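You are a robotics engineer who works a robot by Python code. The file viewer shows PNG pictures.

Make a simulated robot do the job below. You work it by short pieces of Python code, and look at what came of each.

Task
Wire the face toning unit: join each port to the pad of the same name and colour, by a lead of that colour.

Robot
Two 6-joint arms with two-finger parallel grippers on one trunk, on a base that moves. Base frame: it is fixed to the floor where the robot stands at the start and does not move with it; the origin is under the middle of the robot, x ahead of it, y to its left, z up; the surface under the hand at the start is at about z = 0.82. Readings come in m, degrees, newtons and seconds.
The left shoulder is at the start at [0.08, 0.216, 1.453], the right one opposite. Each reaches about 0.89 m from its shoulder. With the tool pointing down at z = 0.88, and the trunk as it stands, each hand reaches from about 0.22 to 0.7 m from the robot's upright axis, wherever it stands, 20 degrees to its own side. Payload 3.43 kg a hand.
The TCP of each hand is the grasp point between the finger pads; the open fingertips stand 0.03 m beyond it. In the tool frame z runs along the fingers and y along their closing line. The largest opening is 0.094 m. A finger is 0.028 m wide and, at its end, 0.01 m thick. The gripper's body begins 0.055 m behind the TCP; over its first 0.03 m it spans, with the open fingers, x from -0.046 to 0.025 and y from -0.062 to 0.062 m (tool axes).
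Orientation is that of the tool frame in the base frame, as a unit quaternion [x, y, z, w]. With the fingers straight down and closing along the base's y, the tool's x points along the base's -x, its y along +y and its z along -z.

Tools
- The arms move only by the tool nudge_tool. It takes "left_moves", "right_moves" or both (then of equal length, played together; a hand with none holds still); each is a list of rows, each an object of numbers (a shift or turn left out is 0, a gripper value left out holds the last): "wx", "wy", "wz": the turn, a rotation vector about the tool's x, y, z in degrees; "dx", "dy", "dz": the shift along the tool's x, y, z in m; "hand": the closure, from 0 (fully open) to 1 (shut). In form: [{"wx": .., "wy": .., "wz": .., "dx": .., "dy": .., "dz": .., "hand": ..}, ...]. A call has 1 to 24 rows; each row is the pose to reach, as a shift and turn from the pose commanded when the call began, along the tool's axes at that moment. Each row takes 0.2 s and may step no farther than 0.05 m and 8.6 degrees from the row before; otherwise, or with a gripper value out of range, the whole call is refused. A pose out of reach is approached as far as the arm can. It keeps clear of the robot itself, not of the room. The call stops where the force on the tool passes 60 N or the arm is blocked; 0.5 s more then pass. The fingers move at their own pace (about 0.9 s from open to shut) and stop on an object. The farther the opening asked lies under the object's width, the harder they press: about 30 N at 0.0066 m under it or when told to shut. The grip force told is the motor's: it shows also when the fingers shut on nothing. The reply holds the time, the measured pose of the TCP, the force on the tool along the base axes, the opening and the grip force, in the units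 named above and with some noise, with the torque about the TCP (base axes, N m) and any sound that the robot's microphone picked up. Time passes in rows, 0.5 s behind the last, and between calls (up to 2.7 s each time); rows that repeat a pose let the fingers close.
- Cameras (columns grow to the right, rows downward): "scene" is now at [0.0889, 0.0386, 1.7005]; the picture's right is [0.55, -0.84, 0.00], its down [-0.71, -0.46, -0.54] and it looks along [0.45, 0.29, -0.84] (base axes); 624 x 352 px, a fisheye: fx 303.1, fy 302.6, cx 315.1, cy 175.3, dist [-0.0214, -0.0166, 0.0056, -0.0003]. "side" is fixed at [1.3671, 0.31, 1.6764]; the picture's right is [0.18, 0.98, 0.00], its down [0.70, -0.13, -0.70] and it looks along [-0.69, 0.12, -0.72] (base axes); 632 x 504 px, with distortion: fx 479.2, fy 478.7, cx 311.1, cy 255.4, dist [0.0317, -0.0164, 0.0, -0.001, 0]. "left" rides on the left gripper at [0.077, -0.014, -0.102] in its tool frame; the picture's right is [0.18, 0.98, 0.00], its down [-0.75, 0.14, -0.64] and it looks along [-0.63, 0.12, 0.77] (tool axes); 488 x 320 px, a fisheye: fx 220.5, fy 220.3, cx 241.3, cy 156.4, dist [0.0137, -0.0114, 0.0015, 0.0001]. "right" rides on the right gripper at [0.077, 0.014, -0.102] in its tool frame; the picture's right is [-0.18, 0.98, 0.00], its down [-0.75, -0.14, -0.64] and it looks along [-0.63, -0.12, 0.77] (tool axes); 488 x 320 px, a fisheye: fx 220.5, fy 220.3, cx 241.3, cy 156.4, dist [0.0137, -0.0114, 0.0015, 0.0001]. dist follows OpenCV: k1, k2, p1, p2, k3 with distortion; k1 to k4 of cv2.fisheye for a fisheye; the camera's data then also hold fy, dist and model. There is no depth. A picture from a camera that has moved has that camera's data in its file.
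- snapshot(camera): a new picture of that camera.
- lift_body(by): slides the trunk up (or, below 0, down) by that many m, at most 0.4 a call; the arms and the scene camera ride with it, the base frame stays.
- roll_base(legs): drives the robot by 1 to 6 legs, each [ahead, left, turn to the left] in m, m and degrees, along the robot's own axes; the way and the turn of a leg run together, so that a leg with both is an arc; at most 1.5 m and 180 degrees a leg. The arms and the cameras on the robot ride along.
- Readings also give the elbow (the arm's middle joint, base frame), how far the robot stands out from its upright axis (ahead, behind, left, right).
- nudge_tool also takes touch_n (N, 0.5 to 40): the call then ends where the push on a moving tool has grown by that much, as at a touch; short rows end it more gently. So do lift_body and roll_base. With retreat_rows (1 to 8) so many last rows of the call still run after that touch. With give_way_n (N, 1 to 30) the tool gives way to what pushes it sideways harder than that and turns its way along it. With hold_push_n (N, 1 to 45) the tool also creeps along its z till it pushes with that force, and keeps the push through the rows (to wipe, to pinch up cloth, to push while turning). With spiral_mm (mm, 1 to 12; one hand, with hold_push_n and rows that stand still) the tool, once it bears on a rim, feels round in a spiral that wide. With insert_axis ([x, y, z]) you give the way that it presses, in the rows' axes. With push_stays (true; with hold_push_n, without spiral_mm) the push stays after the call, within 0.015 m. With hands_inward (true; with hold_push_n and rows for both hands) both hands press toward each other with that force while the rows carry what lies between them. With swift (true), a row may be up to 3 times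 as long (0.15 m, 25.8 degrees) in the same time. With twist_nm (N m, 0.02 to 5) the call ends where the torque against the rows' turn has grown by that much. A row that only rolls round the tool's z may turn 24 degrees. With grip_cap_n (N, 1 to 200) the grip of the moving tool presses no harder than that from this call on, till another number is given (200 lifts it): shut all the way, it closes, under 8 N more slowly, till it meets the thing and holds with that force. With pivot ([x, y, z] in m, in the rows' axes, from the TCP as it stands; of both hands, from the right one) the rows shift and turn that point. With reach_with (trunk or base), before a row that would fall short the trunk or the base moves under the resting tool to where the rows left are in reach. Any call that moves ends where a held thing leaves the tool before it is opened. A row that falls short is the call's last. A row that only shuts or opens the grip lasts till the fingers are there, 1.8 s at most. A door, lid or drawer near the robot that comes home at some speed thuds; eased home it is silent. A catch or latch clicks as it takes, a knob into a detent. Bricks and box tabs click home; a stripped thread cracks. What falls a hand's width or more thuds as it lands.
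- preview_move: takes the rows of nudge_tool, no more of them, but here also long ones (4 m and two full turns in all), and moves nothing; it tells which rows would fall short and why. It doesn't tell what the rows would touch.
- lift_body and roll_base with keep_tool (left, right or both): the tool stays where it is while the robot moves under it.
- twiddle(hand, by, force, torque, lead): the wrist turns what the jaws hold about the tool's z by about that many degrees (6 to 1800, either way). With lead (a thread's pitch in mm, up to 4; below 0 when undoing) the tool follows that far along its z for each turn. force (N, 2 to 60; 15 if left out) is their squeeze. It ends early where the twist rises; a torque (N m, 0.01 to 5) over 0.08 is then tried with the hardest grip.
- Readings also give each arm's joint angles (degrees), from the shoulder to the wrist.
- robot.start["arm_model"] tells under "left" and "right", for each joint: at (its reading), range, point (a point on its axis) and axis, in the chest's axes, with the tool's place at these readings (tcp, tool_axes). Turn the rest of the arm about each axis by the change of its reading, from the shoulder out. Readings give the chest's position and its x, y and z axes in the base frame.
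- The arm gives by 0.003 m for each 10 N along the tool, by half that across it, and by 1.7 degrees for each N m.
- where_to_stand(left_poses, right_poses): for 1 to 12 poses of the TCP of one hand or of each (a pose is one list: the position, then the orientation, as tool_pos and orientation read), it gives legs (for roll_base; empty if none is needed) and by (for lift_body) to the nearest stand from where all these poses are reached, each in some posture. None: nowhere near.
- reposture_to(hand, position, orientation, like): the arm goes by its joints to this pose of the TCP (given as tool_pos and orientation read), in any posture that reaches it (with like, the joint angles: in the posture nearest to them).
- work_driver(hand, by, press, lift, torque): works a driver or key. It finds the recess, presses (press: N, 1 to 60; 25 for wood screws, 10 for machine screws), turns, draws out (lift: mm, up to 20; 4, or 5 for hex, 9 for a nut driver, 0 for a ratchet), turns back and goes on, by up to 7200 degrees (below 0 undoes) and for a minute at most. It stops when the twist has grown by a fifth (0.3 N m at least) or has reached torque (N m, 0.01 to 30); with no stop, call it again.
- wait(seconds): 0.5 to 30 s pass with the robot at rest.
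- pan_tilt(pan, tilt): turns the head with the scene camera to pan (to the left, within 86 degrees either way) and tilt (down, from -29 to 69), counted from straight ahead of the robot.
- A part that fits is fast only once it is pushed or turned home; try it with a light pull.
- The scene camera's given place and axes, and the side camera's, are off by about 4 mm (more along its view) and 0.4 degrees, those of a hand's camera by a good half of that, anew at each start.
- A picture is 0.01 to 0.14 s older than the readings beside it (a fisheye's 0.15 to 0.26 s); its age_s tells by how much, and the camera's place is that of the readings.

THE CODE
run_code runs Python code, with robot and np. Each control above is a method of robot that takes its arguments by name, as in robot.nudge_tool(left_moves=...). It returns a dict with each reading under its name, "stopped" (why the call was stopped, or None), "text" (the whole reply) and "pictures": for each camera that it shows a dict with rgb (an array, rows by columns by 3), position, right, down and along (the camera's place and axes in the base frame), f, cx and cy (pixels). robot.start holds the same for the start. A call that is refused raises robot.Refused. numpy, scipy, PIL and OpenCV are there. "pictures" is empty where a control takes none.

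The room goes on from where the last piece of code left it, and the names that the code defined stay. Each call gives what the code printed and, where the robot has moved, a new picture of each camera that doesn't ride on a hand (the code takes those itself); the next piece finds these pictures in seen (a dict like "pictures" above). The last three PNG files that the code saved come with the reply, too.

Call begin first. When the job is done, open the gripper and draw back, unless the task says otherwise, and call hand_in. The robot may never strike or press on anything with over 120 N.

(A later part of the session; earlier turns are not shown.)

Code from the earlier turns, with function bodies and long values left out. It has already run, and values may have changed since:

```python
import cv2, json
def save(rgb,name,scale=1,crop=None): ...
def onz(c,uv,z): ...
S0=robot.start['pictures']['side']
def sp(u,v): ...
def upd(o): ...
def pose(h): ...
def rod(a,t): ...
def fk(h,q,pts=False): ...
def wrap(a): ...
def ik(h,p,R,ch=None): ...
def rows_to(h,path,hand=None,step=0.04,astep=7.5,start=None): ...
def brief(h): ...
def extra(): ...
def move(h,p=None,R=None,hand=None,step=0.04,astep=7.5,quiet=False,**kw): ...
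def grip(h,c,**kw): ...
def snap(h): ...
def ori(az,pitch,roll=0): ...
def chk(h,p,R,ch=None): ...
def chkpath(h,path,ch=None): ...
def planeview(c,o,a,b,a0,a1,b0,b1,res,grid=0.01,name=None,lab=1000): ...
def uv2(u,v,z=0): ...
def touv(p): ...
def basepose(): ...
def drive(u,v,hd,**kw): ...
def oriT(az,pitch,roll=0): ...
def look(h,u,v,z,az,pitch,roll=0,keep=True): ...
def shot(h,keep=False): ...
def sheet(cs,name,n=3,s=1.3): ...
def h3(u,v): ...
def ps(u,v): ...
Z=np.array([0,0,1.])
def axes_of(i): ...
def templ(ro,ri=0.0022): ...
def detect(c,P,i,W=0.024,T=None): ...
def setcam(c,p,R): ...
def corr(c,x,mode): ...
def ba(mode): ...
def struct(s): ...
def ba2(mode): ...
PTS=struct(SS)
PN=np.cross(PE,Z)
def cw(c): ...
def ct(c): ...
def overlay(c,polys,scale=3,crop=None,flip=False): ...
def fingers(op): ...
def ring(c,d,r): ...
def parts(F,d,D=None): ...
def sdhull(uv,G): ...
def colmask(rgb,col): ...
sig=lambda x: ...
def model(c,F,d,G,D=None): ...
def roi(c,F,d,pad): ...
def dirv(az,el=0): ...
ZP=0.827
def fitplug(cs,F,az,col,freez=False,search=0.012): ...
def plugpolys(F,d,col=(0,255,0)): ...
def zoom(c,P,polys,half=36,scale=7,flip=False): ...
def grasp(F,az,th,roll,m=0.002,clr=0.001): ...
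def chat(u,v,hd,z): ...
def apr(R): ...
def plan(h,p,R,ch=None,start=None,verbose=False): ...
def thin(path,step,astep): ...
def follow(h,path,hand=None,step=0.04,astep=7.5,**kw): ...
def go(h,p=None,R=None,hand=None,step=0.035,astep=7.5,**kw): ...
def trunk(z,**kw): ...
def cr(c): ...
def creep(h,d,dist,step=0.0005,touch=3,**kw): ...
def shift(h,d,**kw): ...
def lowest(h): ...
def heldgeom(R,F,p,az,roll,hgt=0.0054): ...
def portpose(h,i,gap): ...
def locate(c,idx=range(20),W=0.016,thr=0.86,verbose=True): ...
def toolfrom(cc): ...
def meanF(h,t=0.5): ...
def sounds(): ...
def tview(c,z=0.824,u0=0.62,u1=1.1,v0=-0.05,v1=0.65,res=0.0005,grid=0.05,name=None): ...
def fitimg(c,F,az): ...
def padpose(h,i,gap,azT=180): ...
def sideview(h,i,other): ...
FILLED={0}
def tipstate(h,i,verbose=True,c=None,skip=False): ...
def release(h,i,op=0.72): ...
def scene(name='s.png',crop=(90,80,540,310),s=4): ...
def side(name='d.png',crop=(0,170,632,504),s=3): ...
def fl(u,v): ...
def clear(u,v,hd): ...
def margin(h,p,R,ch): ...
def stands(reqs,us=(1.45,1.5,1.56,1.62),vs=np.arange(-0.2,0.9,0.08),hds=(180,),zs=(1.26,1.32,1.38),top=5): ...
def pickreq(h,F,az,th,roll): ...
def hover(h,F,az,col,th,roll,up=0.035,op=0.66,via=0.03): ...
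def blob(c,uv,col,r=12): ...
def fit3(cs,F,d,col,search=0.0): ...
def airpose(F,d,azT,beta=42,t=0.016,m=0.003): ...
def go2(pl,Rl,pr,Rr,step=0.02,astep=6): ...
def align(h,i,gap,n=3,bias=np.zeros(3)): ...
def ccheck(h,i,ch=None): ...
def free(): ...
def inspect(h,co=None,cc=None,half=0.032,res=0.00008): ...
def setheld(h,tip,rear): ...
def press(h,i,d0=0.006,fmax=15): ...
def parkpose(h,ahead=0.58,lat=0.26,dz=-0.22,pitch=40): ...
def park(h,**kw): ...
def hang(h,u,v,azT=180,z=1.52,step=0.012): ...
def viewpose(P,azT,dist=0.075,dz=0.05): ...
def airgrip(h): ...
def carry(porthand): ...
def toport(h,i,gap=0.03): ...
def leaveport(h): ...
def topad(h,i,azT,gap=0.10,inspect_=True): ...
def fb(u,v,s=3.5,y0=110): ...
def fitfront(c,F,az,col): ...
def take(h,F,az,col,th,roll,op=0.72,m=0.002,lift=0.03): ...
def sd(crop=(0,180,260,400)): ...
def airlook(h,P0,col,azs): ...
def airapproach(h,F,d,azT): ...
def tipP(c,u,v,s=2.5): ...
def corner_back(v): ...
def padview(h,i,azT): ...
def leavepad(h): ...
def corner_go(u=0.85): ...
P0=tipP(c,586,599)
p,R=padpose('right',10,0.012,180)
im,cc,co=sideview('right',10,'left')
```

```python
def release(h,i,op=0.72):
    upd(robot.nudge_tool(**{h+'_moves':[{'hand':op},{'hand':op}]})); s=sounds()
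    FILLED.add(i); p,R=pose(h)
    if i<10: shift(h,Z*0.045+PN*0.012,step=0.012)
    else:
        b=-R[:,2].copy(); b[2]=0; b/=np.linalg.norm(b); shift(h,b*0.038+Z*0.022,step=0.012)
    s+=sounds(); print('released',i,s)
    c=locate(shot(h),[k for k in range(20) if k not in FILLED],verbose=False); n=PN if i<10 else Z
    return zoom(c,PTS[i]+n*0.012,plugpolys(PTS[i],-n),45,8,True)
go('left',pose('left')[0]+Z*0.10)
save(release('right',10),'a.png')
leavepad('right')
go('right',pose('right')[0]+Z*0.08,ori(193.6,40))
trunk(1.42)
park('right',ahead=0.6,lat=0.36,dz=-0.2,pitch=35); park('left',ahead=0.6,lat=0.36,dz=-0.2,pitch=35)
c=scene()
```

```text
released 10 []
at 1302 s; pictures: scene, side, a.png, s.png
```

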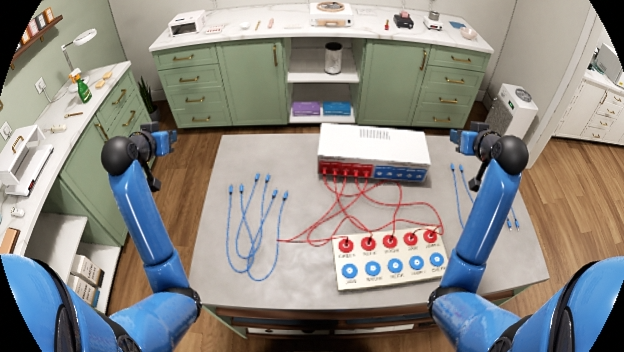

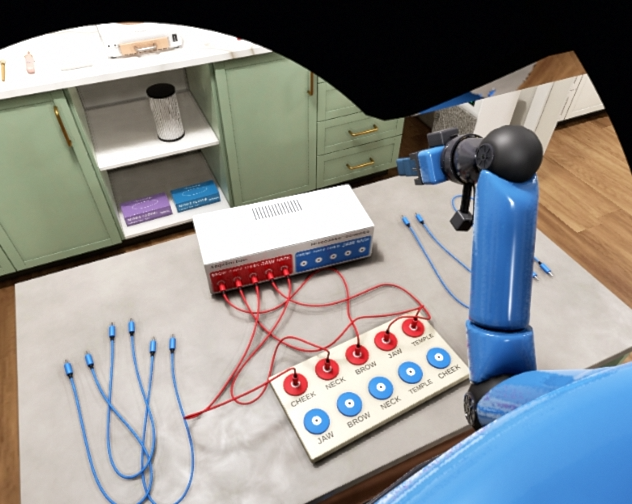

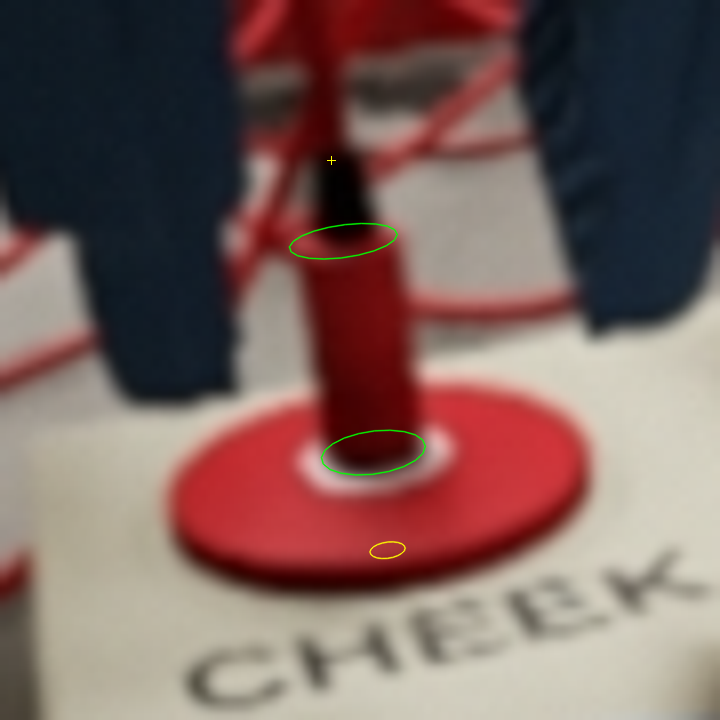

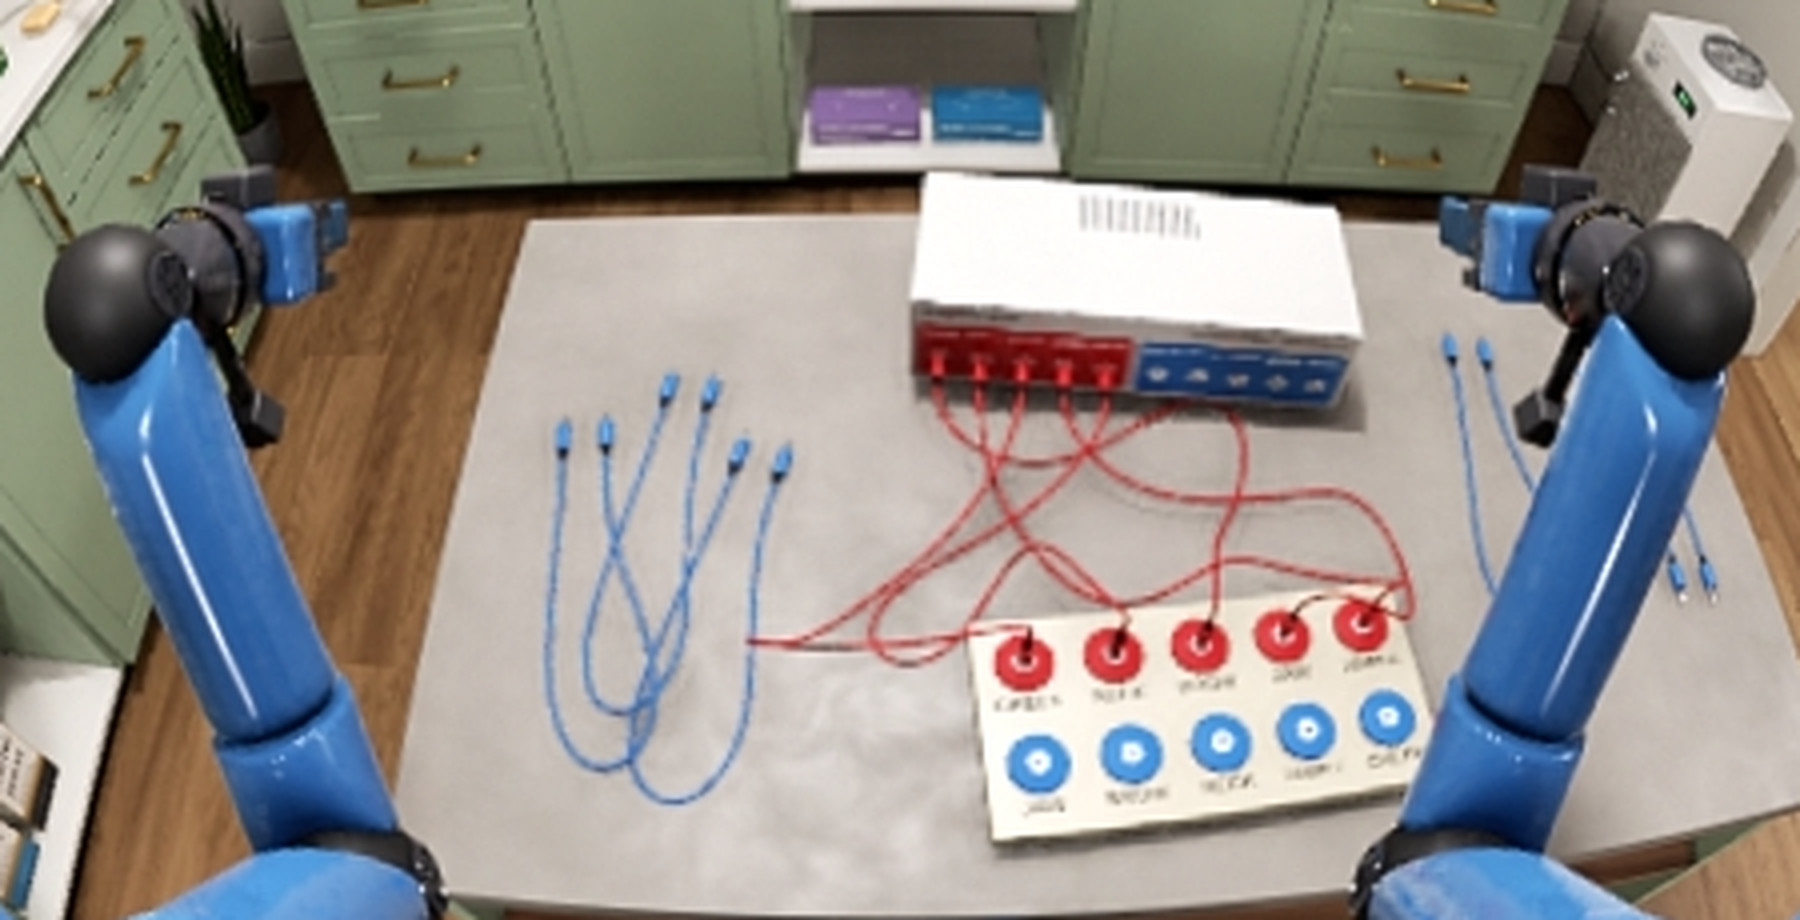

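```python
trunk(1.34)
go('left',uv2(0.90,-0.16,0.93),oriT(180,85),hand=0.0)
c=shot('left'); c=cw(c)
im=tview(c,0.823,0.80,1.13,-0.30,-0.02,0.00025)
save(im,'a.png'); save(c['rgb'][::-1,::-1],'b.png',3)
```

```text
at 1306 s; pictures: scene, side, a.png, b.png
```

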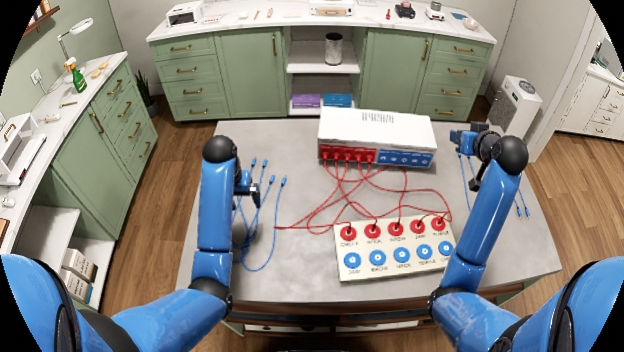

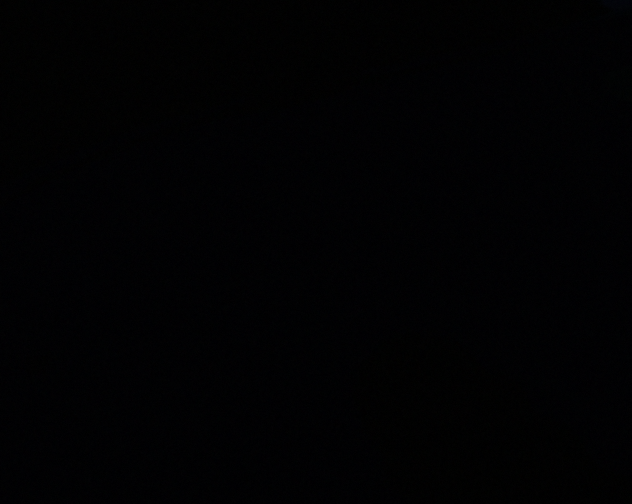

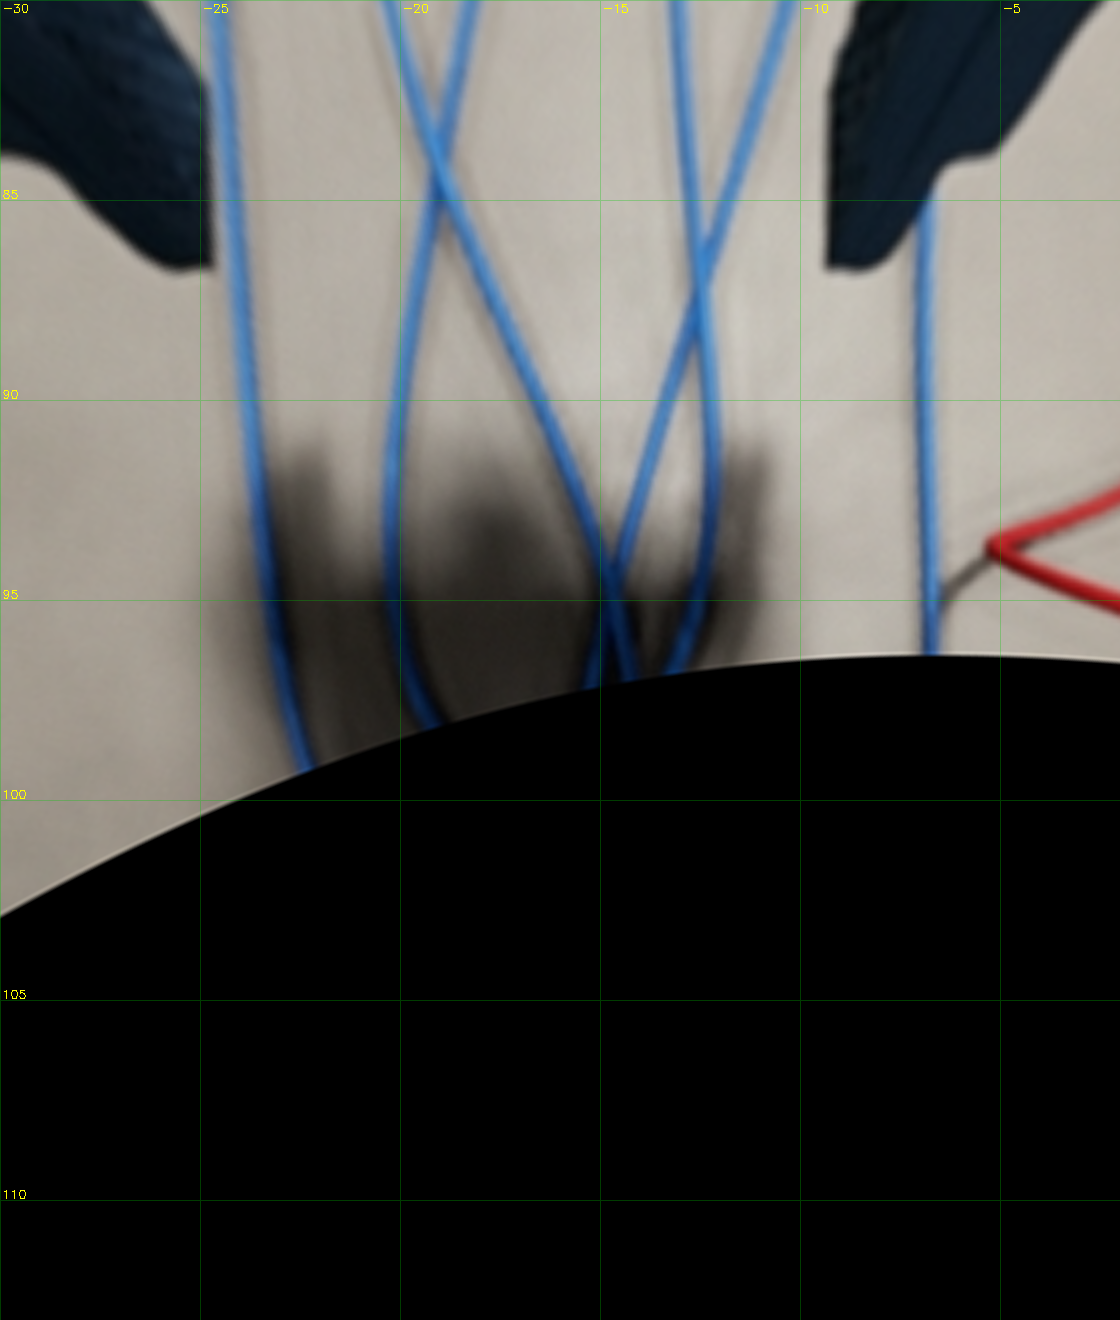

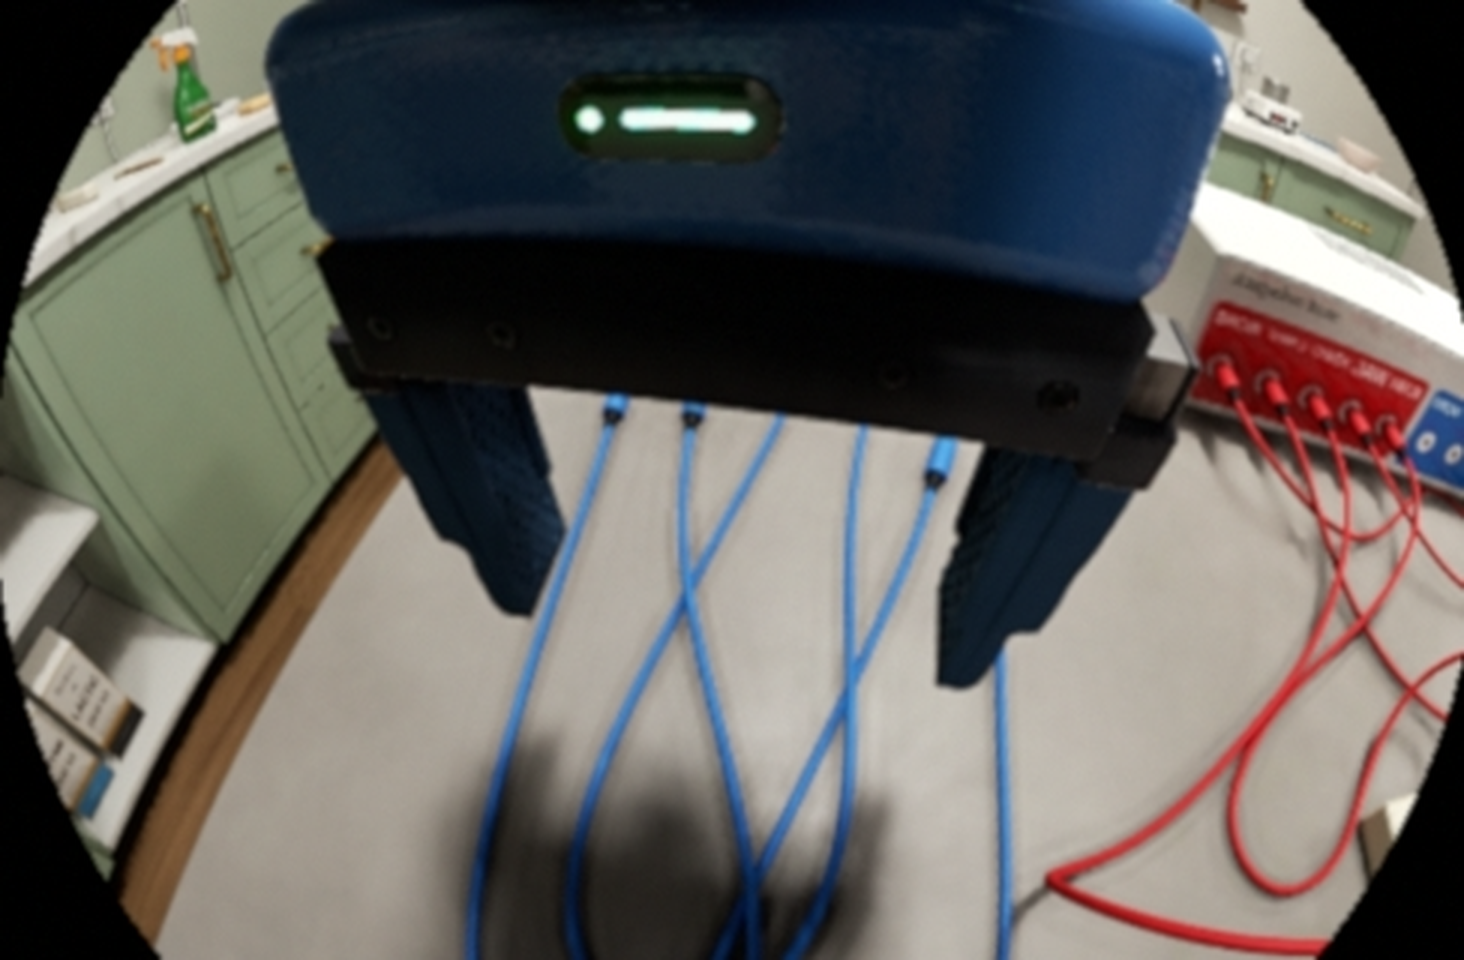

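```python
go('left',uv2(0.78,-0.17,0.93),oriT(180,72),hand=0.0)
c=cw(shot('left'))
save(tview(c,ZP,0.62,0.85,-0.30,-0.02,0.00025,0.01),'a.png')
for px in [(484,497),(429,505),(367,452),(314,462),(245,543),(187,566),(1130,157),(1168,150),(1497,328),(1535,312)]:
    print(px,np.round(touv(onz(S0,sp(*px),ZP)),4))
```

```text
(484, 497) [ 0.7473 -0.0524  0.827 ]
(429, 505) [ 0.7378 -0.0915  0.827 ]
(367, 452) [ 0.669  -0.1259  0.827 ]
(314, 462) [ 0.6622 -0.1644  0.827 ]
(245, 543) [ 0.7169 -0.22    0.827 ]
(187, 566) [ 0.7202 -0.2598  0.827 ]
(1130, 157) [0.6073 0.5999 0.827 ]
(1168, 150) [0.6132 0.6388 0.827 ]
(1497, 328) [0.9207 0.767  0.827 ]
(1535, 312) [0.9193 0.8091 0.827 ]
at 1308 s; pictures: scene, side, a.png
```

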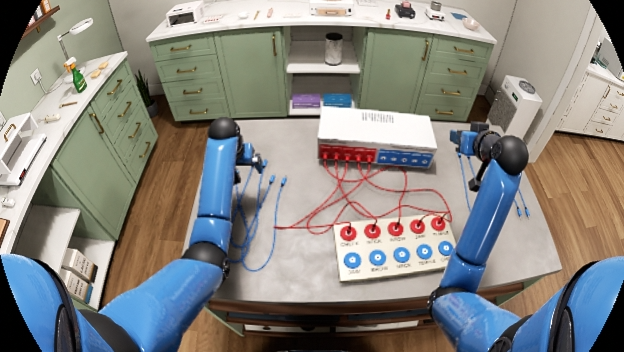

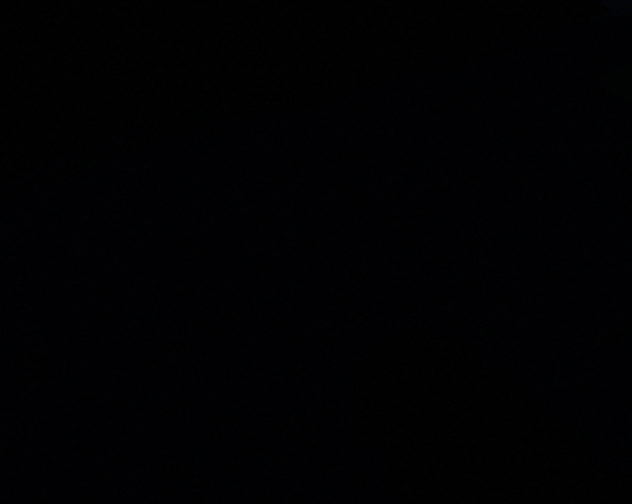

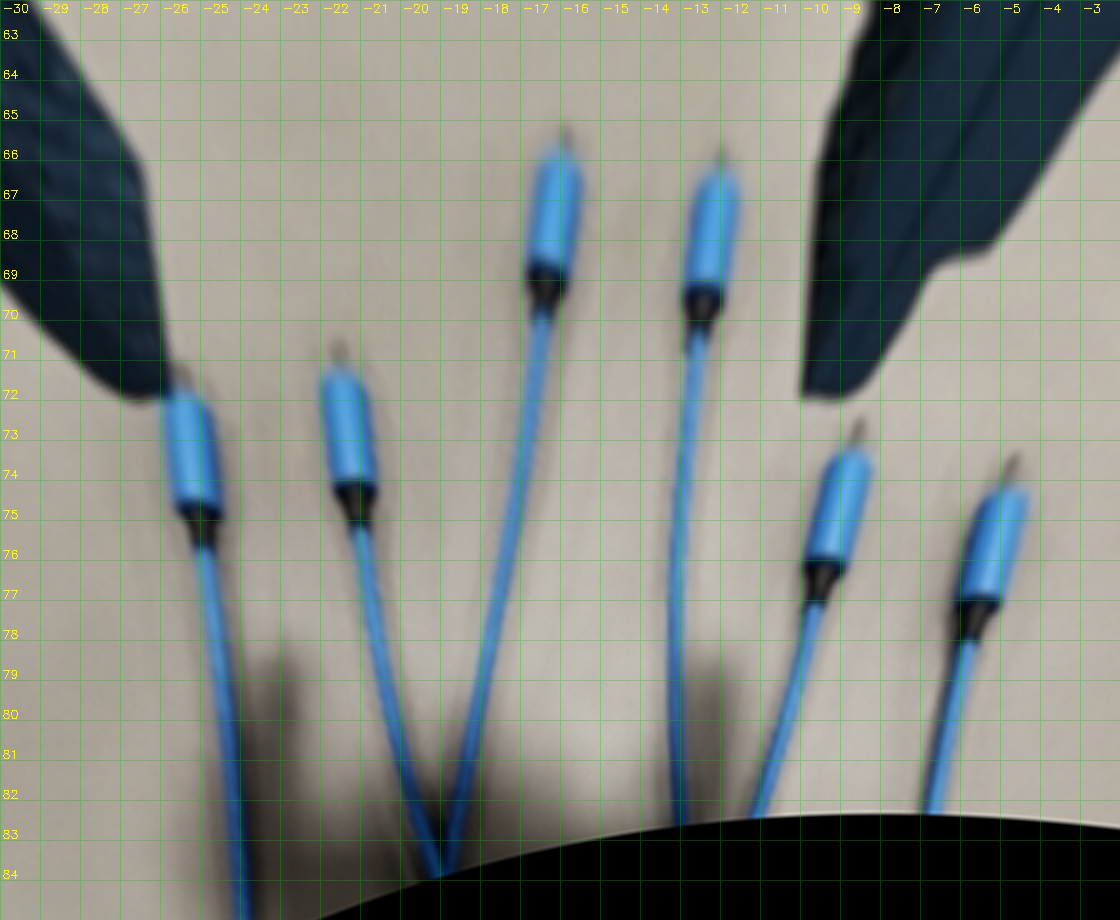

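```python
cB=cr(shot('left'))
BP={}
ims=[]
for nm,(u,v,a) in dict(B3r=(0.7155,-0.2155,190),B2l=(0.660,-0.160,173),B2r=(0.665,-0.1205,171),B1l=(0.734,-0.087,165),B1r=(0.744,-0.0485,164)).items():
    F,az,e=fitplug([cB],uv2(u,v,ZP),a+13.6,'b',search=0); BP[nm]=(F,az); print(nm,np.round(touv(F),4),'azT %.1f err %.2f'%(az-13.6,e)); ims.append(zoom(cB,F-dirv(az)*0.012,plugpolys(F,dirv(az)),25,7))
save(np.hstack(ims),'a.png')
save((colmask(cB['rgb'],'b')*255).astype(np.uint8)[::-1,::-1,None].repeat(3,2),'b.png',2.5)
F,az=BP['B3r']
o=stands(pickreq('left',F,az,70,0),us=(1.44,1.47),vs=np.arange(-0.3,0.2,0.06),zs=(1.2,1.23,1.26,1.3))
print(chk('left',*grasp(F,az,70,0)[:2],chat(*o[0][1:])))
```

```text
B3r [ 0.7158 -0.2153  0.827 ] azT 186.0 err 0.15
B2l [ 0.6623 -0.1606  0.827 ] azT 171.5 err 0.16
B2r [ 0.6676 -0.1211  0.827 ] azT 172.2 err 0.16
B1l [ 0.7358 -0.0879  0.827 ] azT 165.9 err 0.15
B1r [ 0.7452 -0.0491  0.827 ] azT 166.0 err 0.16
[(26.7, 1.47, 0.12, 180, 1.3), (25.4, 1.47, -0.12, 180, 1.3), (25.4, 1.47, 0.06, 180, 1.3), (25.2, 1.47, -0.06, 180, 1.3), (24.9, 1.47, 0.0, 180, 1.3)]
(np.float64(39.8), array([ 11.,  42.,   0.,  53.,   2., -75.,  -5.]))
at 1309 s; pictures: scene, side, a.png, b.png
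```

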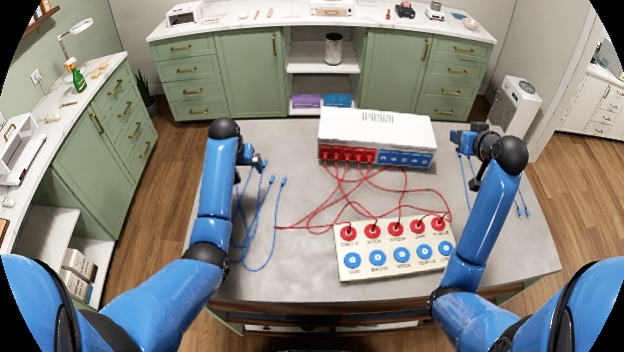

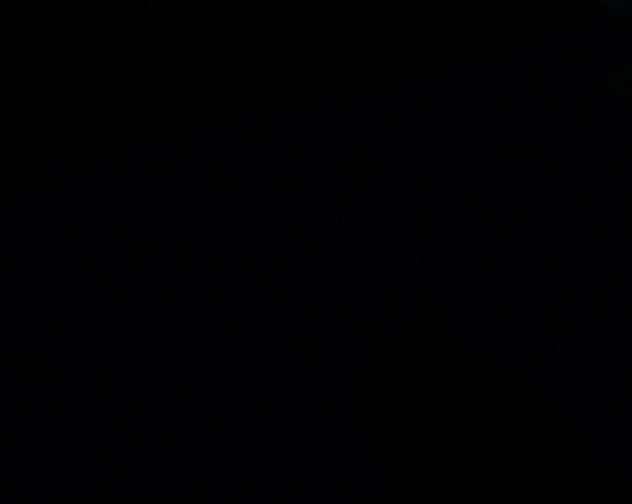

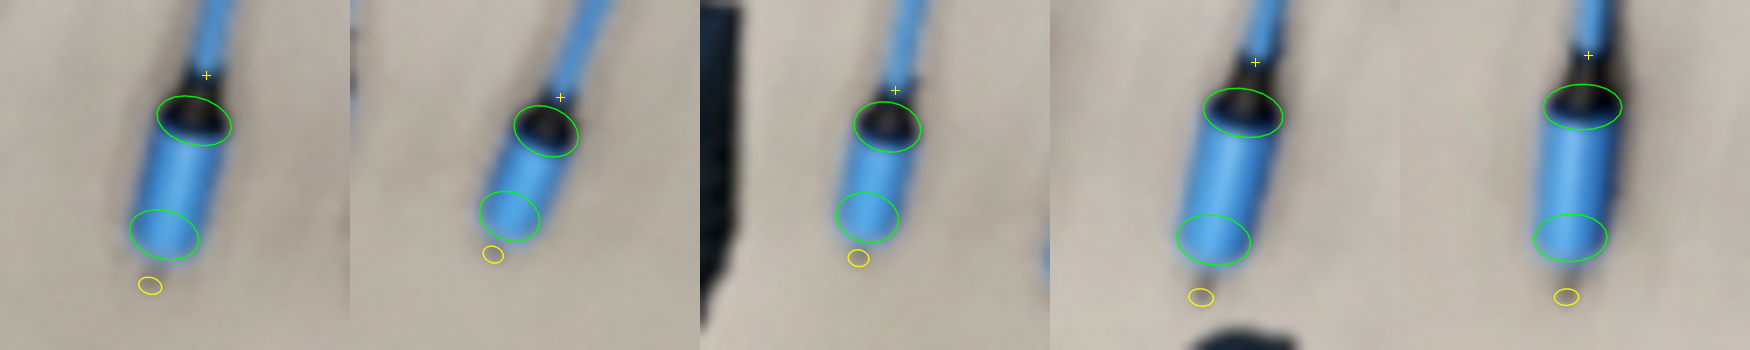

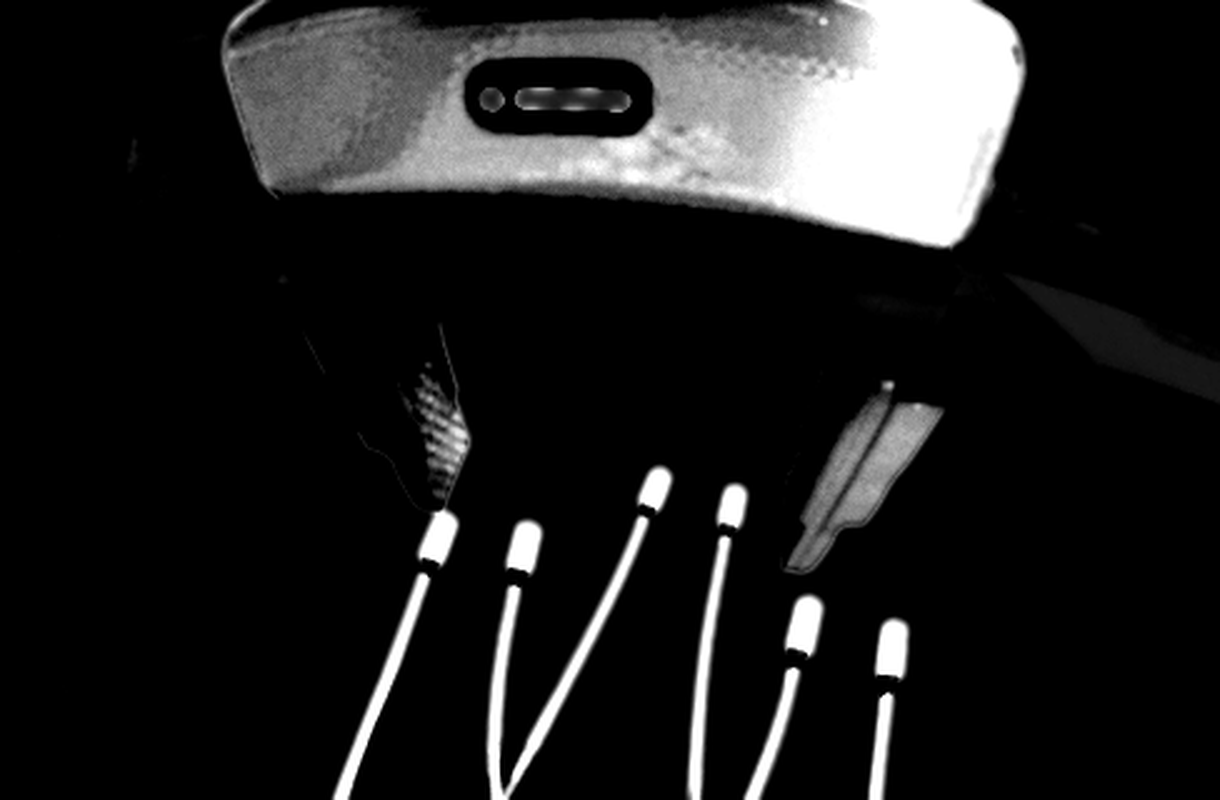

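```python
go('left',pose('left')[0]+Z*0.05)
trunk(1.30)
F,az=BP['B3r']
F,az,c=hover('left',F,az,'b',70,0,via=0.03)
save(np.hstack([fitimg(c,F,az),cv2.resize((colmask(c['rgb'],'b')*255).astype(np.uint8)[::-1,::-1,None].repeat(3,2),(976,640))]),'a.png'); print(touv(F))
```

```text
plug [ 0.7483 -0.0401  0.827 ] az 200.5 err 0.13
[ 0.7179 -0.2149  0.827 ]
at 1313 s; pictures: scene, side, a.png
```

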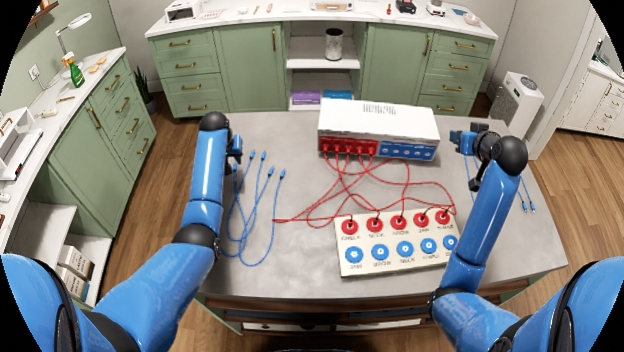

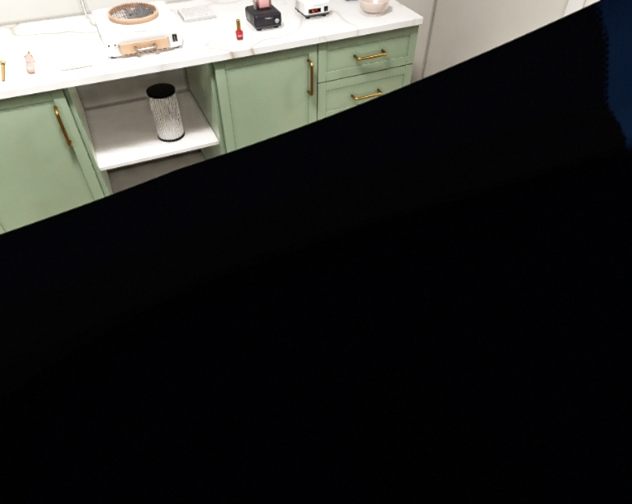

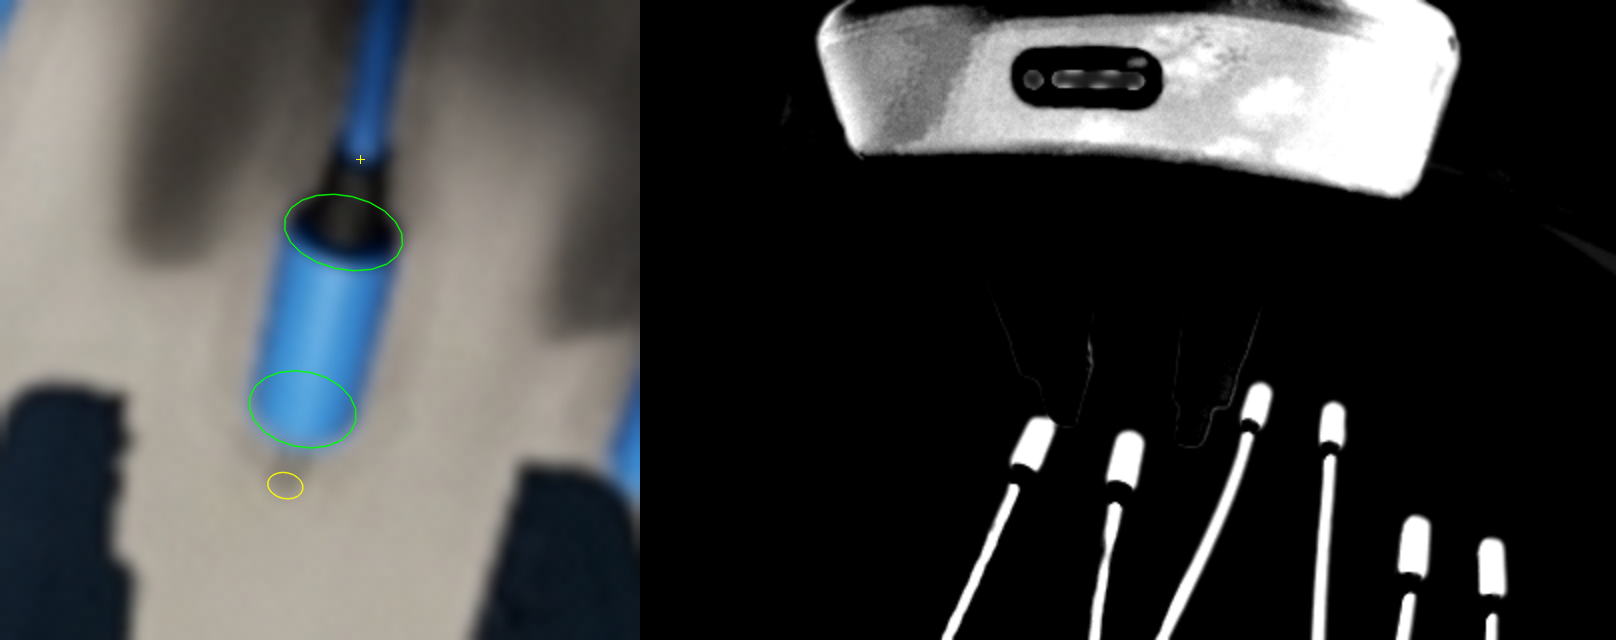

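```python
save(take('left',F,az,'b',70,0,m=0.003),'a.png'); brief('left')
```

```text
touch at 0.8213 stopped [0.0, 0.7, 1.4]
  >> left_mean force: [-0.14, 0.05, -0.05] | right_mean force: [-0.2, 0.14, -0.08] | left joints allow a turn about the tool's z of: [170.0, -170.0] | stops so far: 1
left t 1321.6 pos [0.7717, -0.032, 0.8532] F [0.0, 0.0, -0.2] open 0.0102 grip 30.4 q [3.6, 39.5, 0.0, 57.1, -1.4, -76.7, 3.1] stop: None
held (array([-0.0166,  0.    ,  0.0354]), array([-0.94  ,  0.    ,  0.3411])) daz -1.1 err 0.15 front 0.4 moved [-2.  -1.9 -1. ]
left t 1323.5 pos [0.771, -0.032, 0.8833] F [0.6, -0.2, -0.2] open 0.0102 grip 30.4 q [3.6, 40.0, 0.0, 61.7, -1.4, -81.6, 3.0] stop: None
at 1323 s; pictures: scene, side, a.png
```

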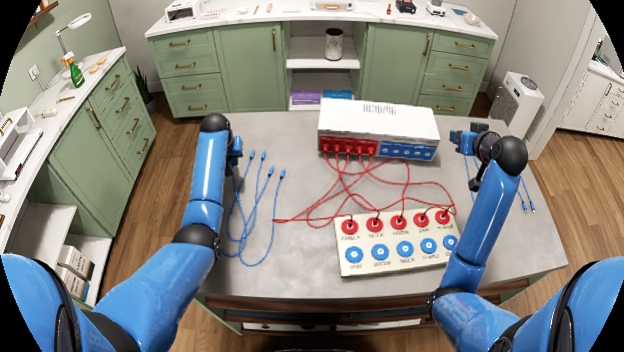

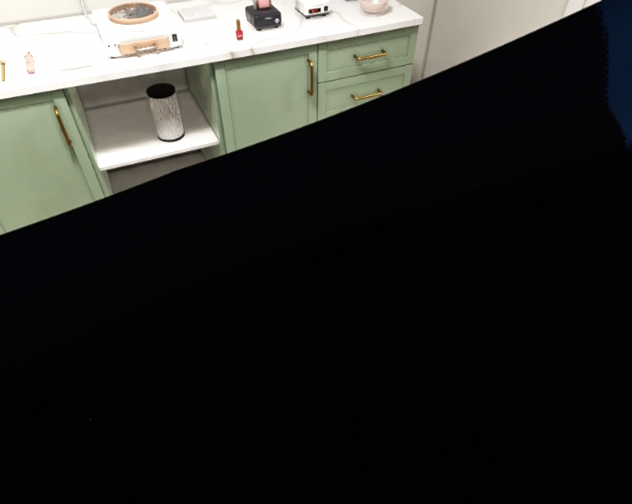

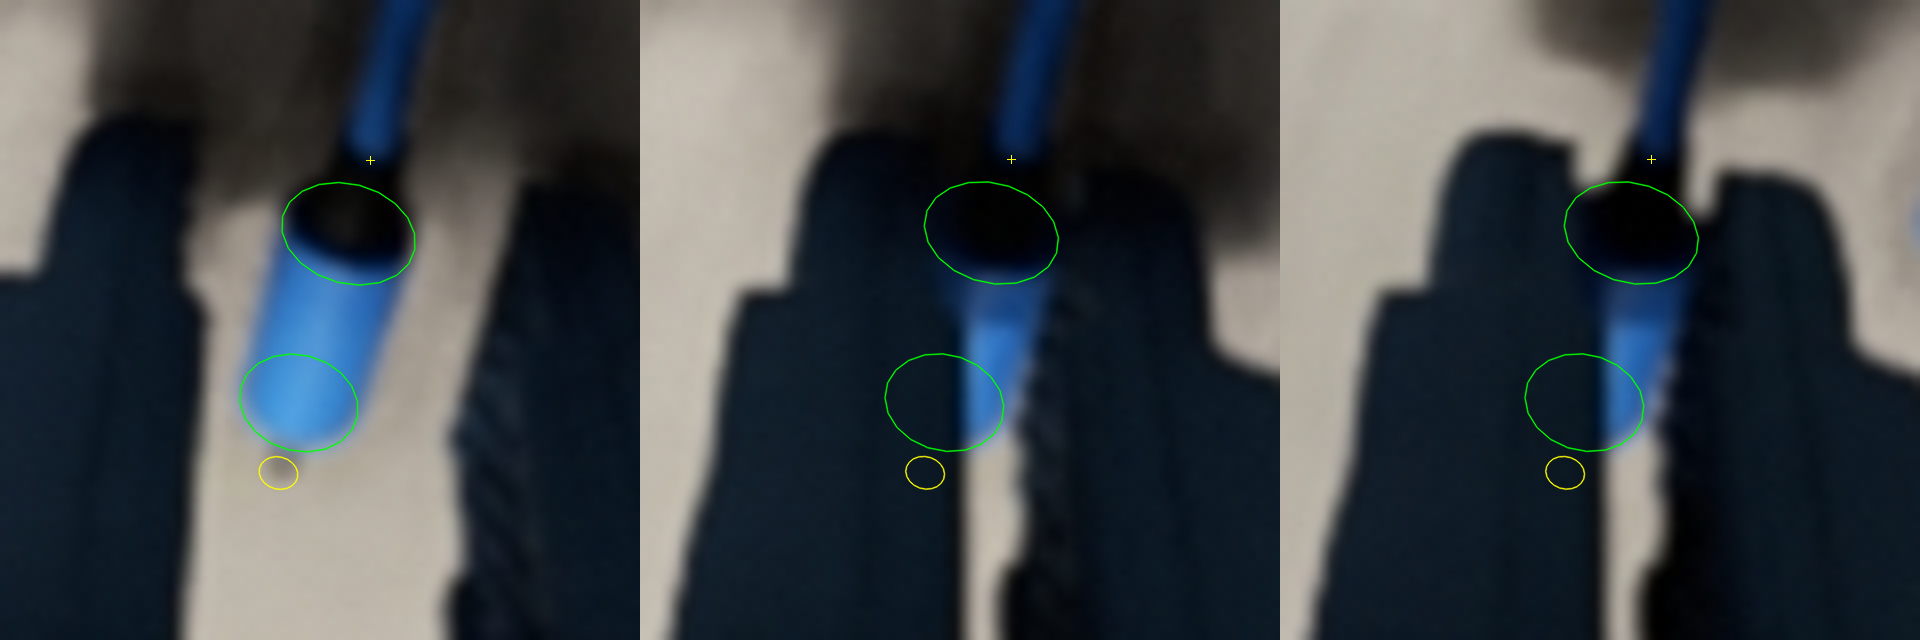

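```python
go('left',uv2(0.79,-0.225,1.0),oriT(184,50),step=0.012)
trunk(1.45)
go('left',uv2(0.84,-0.235,1.28),oriT(180,10),step=0.012)
c=scene('a.png',s=3)
go('left',uv2(0.85,-0.24,1.45),oriT(180,-20),step=0.012)
c=scene('b.png',s=3); brief('left')
```

```text
left t 1338.4 pos [0.8825, -0.0342, 1.4502] F [-0.3, -0.3, 0.3] open 0.0102 grip 30.6 q [12.1, 20.9, 0.0, 129.1, 17.8, -40.9, -9.4] stop: None
at 1339 s; pictures: scene, side, a.png, b.png
```

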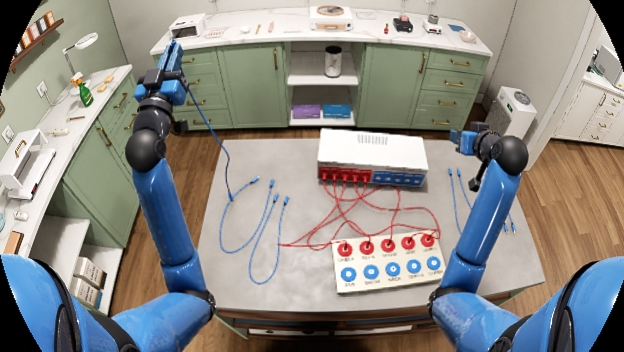

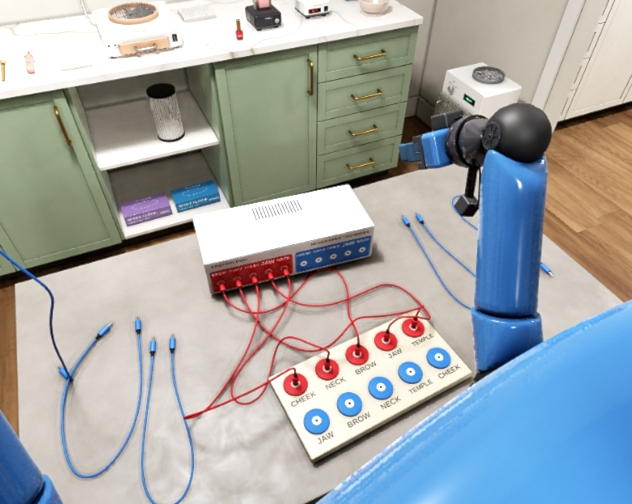

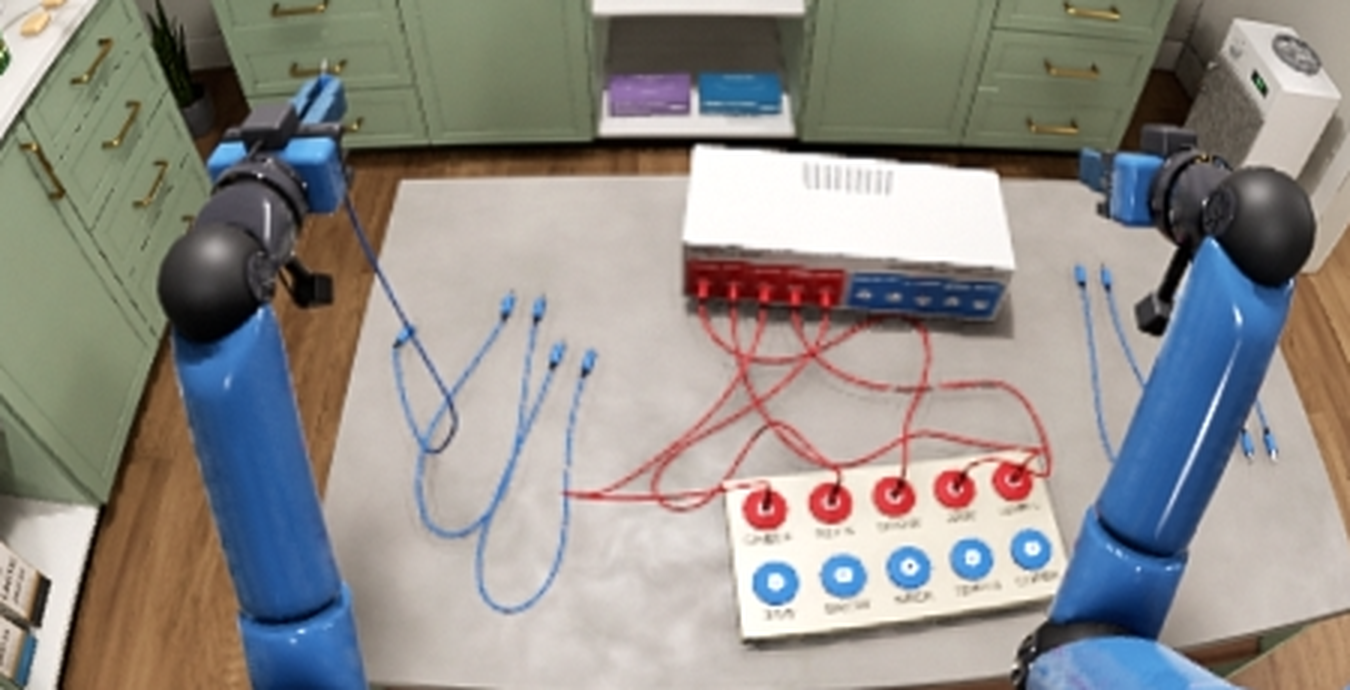

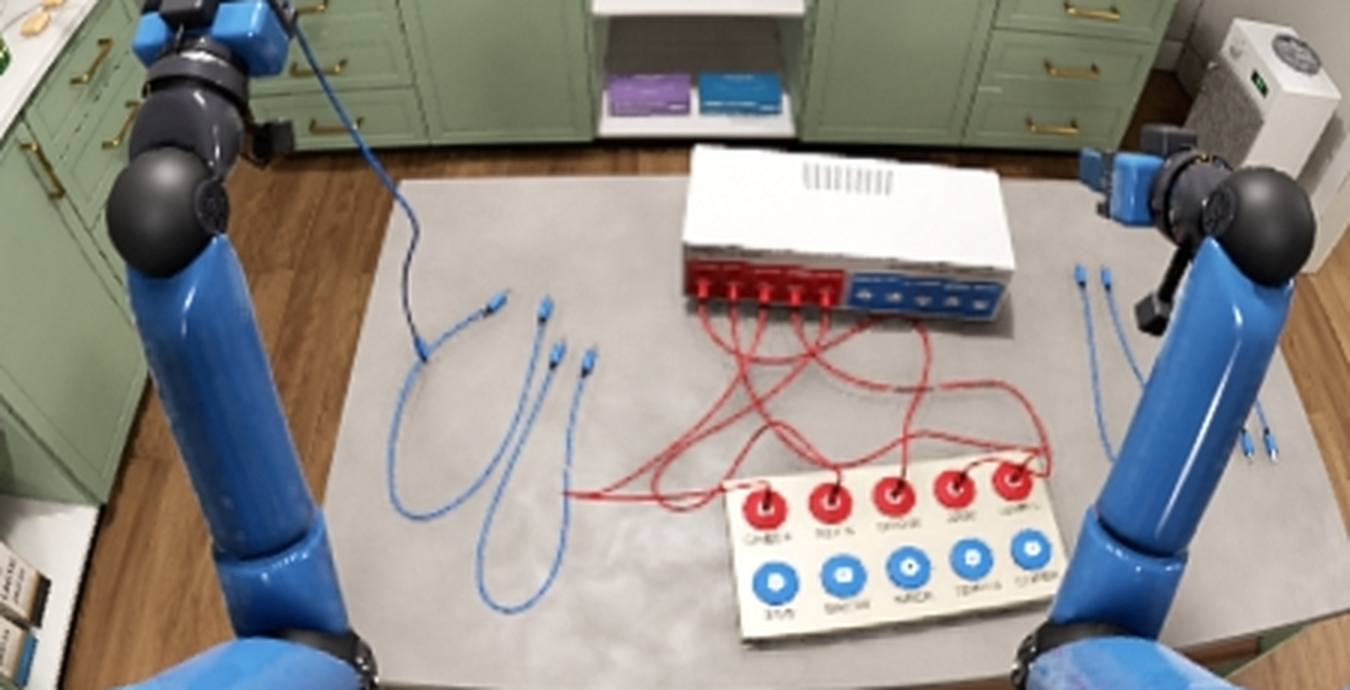

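```python
p,R=hang('left',0.86,-0.24,180,1.59); go('left',p,R,step=0.012)
c=scene('a.png',s=3,crop=(90,40,540,310))
drive(1.58,0.047,180)
p,R=hang('left',1.05,-0.22,180,1.60); go('left',p,R,step=0.01)
park('right',ahead=0.52,lat=0.30,dz=-0.28,pitch=42)
p,R=hang('left',1.05,0.02,180,1.59); print(chk('left',p,R),chk('left',*hang('left',1.05,0.02,180,1.517)))
P0=uv2(1.05,0.02,0.847)
for a in (150,165,180,195,210): print(a,chk('right',*viewpose(P0,a)),chk('right',*airpose(P0-Z*0.0135,-Z,a,43,0.018,0.0035)[:2]))
```

```text
>> stops so far: 1
base [  1.584   0.048 179.957] odo [1.5257, 0.4196, -166.3] chest [1.5281, 0.4192, 1.4492] stop None
Traceback (most recent call last):
  File "code120", line 4, in <module>
    p,R=hang('left',1.05,-0.22,180,1.60); go('left',p,R,step=0.01)
                                          ~~^^^^^^^^^^^^^^^^^^^^^^
  File "code27", line 52, in go
    if b is None or b[1]<0.5: raise RuntimeError('no path %s'%(None if b is None else (b[1],b[2]),))
                              ^^^^^^^^^^^^^^^^^^^^^^^^^^^^^^^^^^^^^^^^^^^^^^^^^^^^^^^^^^^^^^^^^^^^^^
RuntimeError: no path (np.float64(-3.4276485784505724), array([ 12.7691,  40.4665,   0.    , 150.4276,  12.1068, -80.847 ,   2.414 ]))
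at 1348 s; pictures: scene, side, a.png
```

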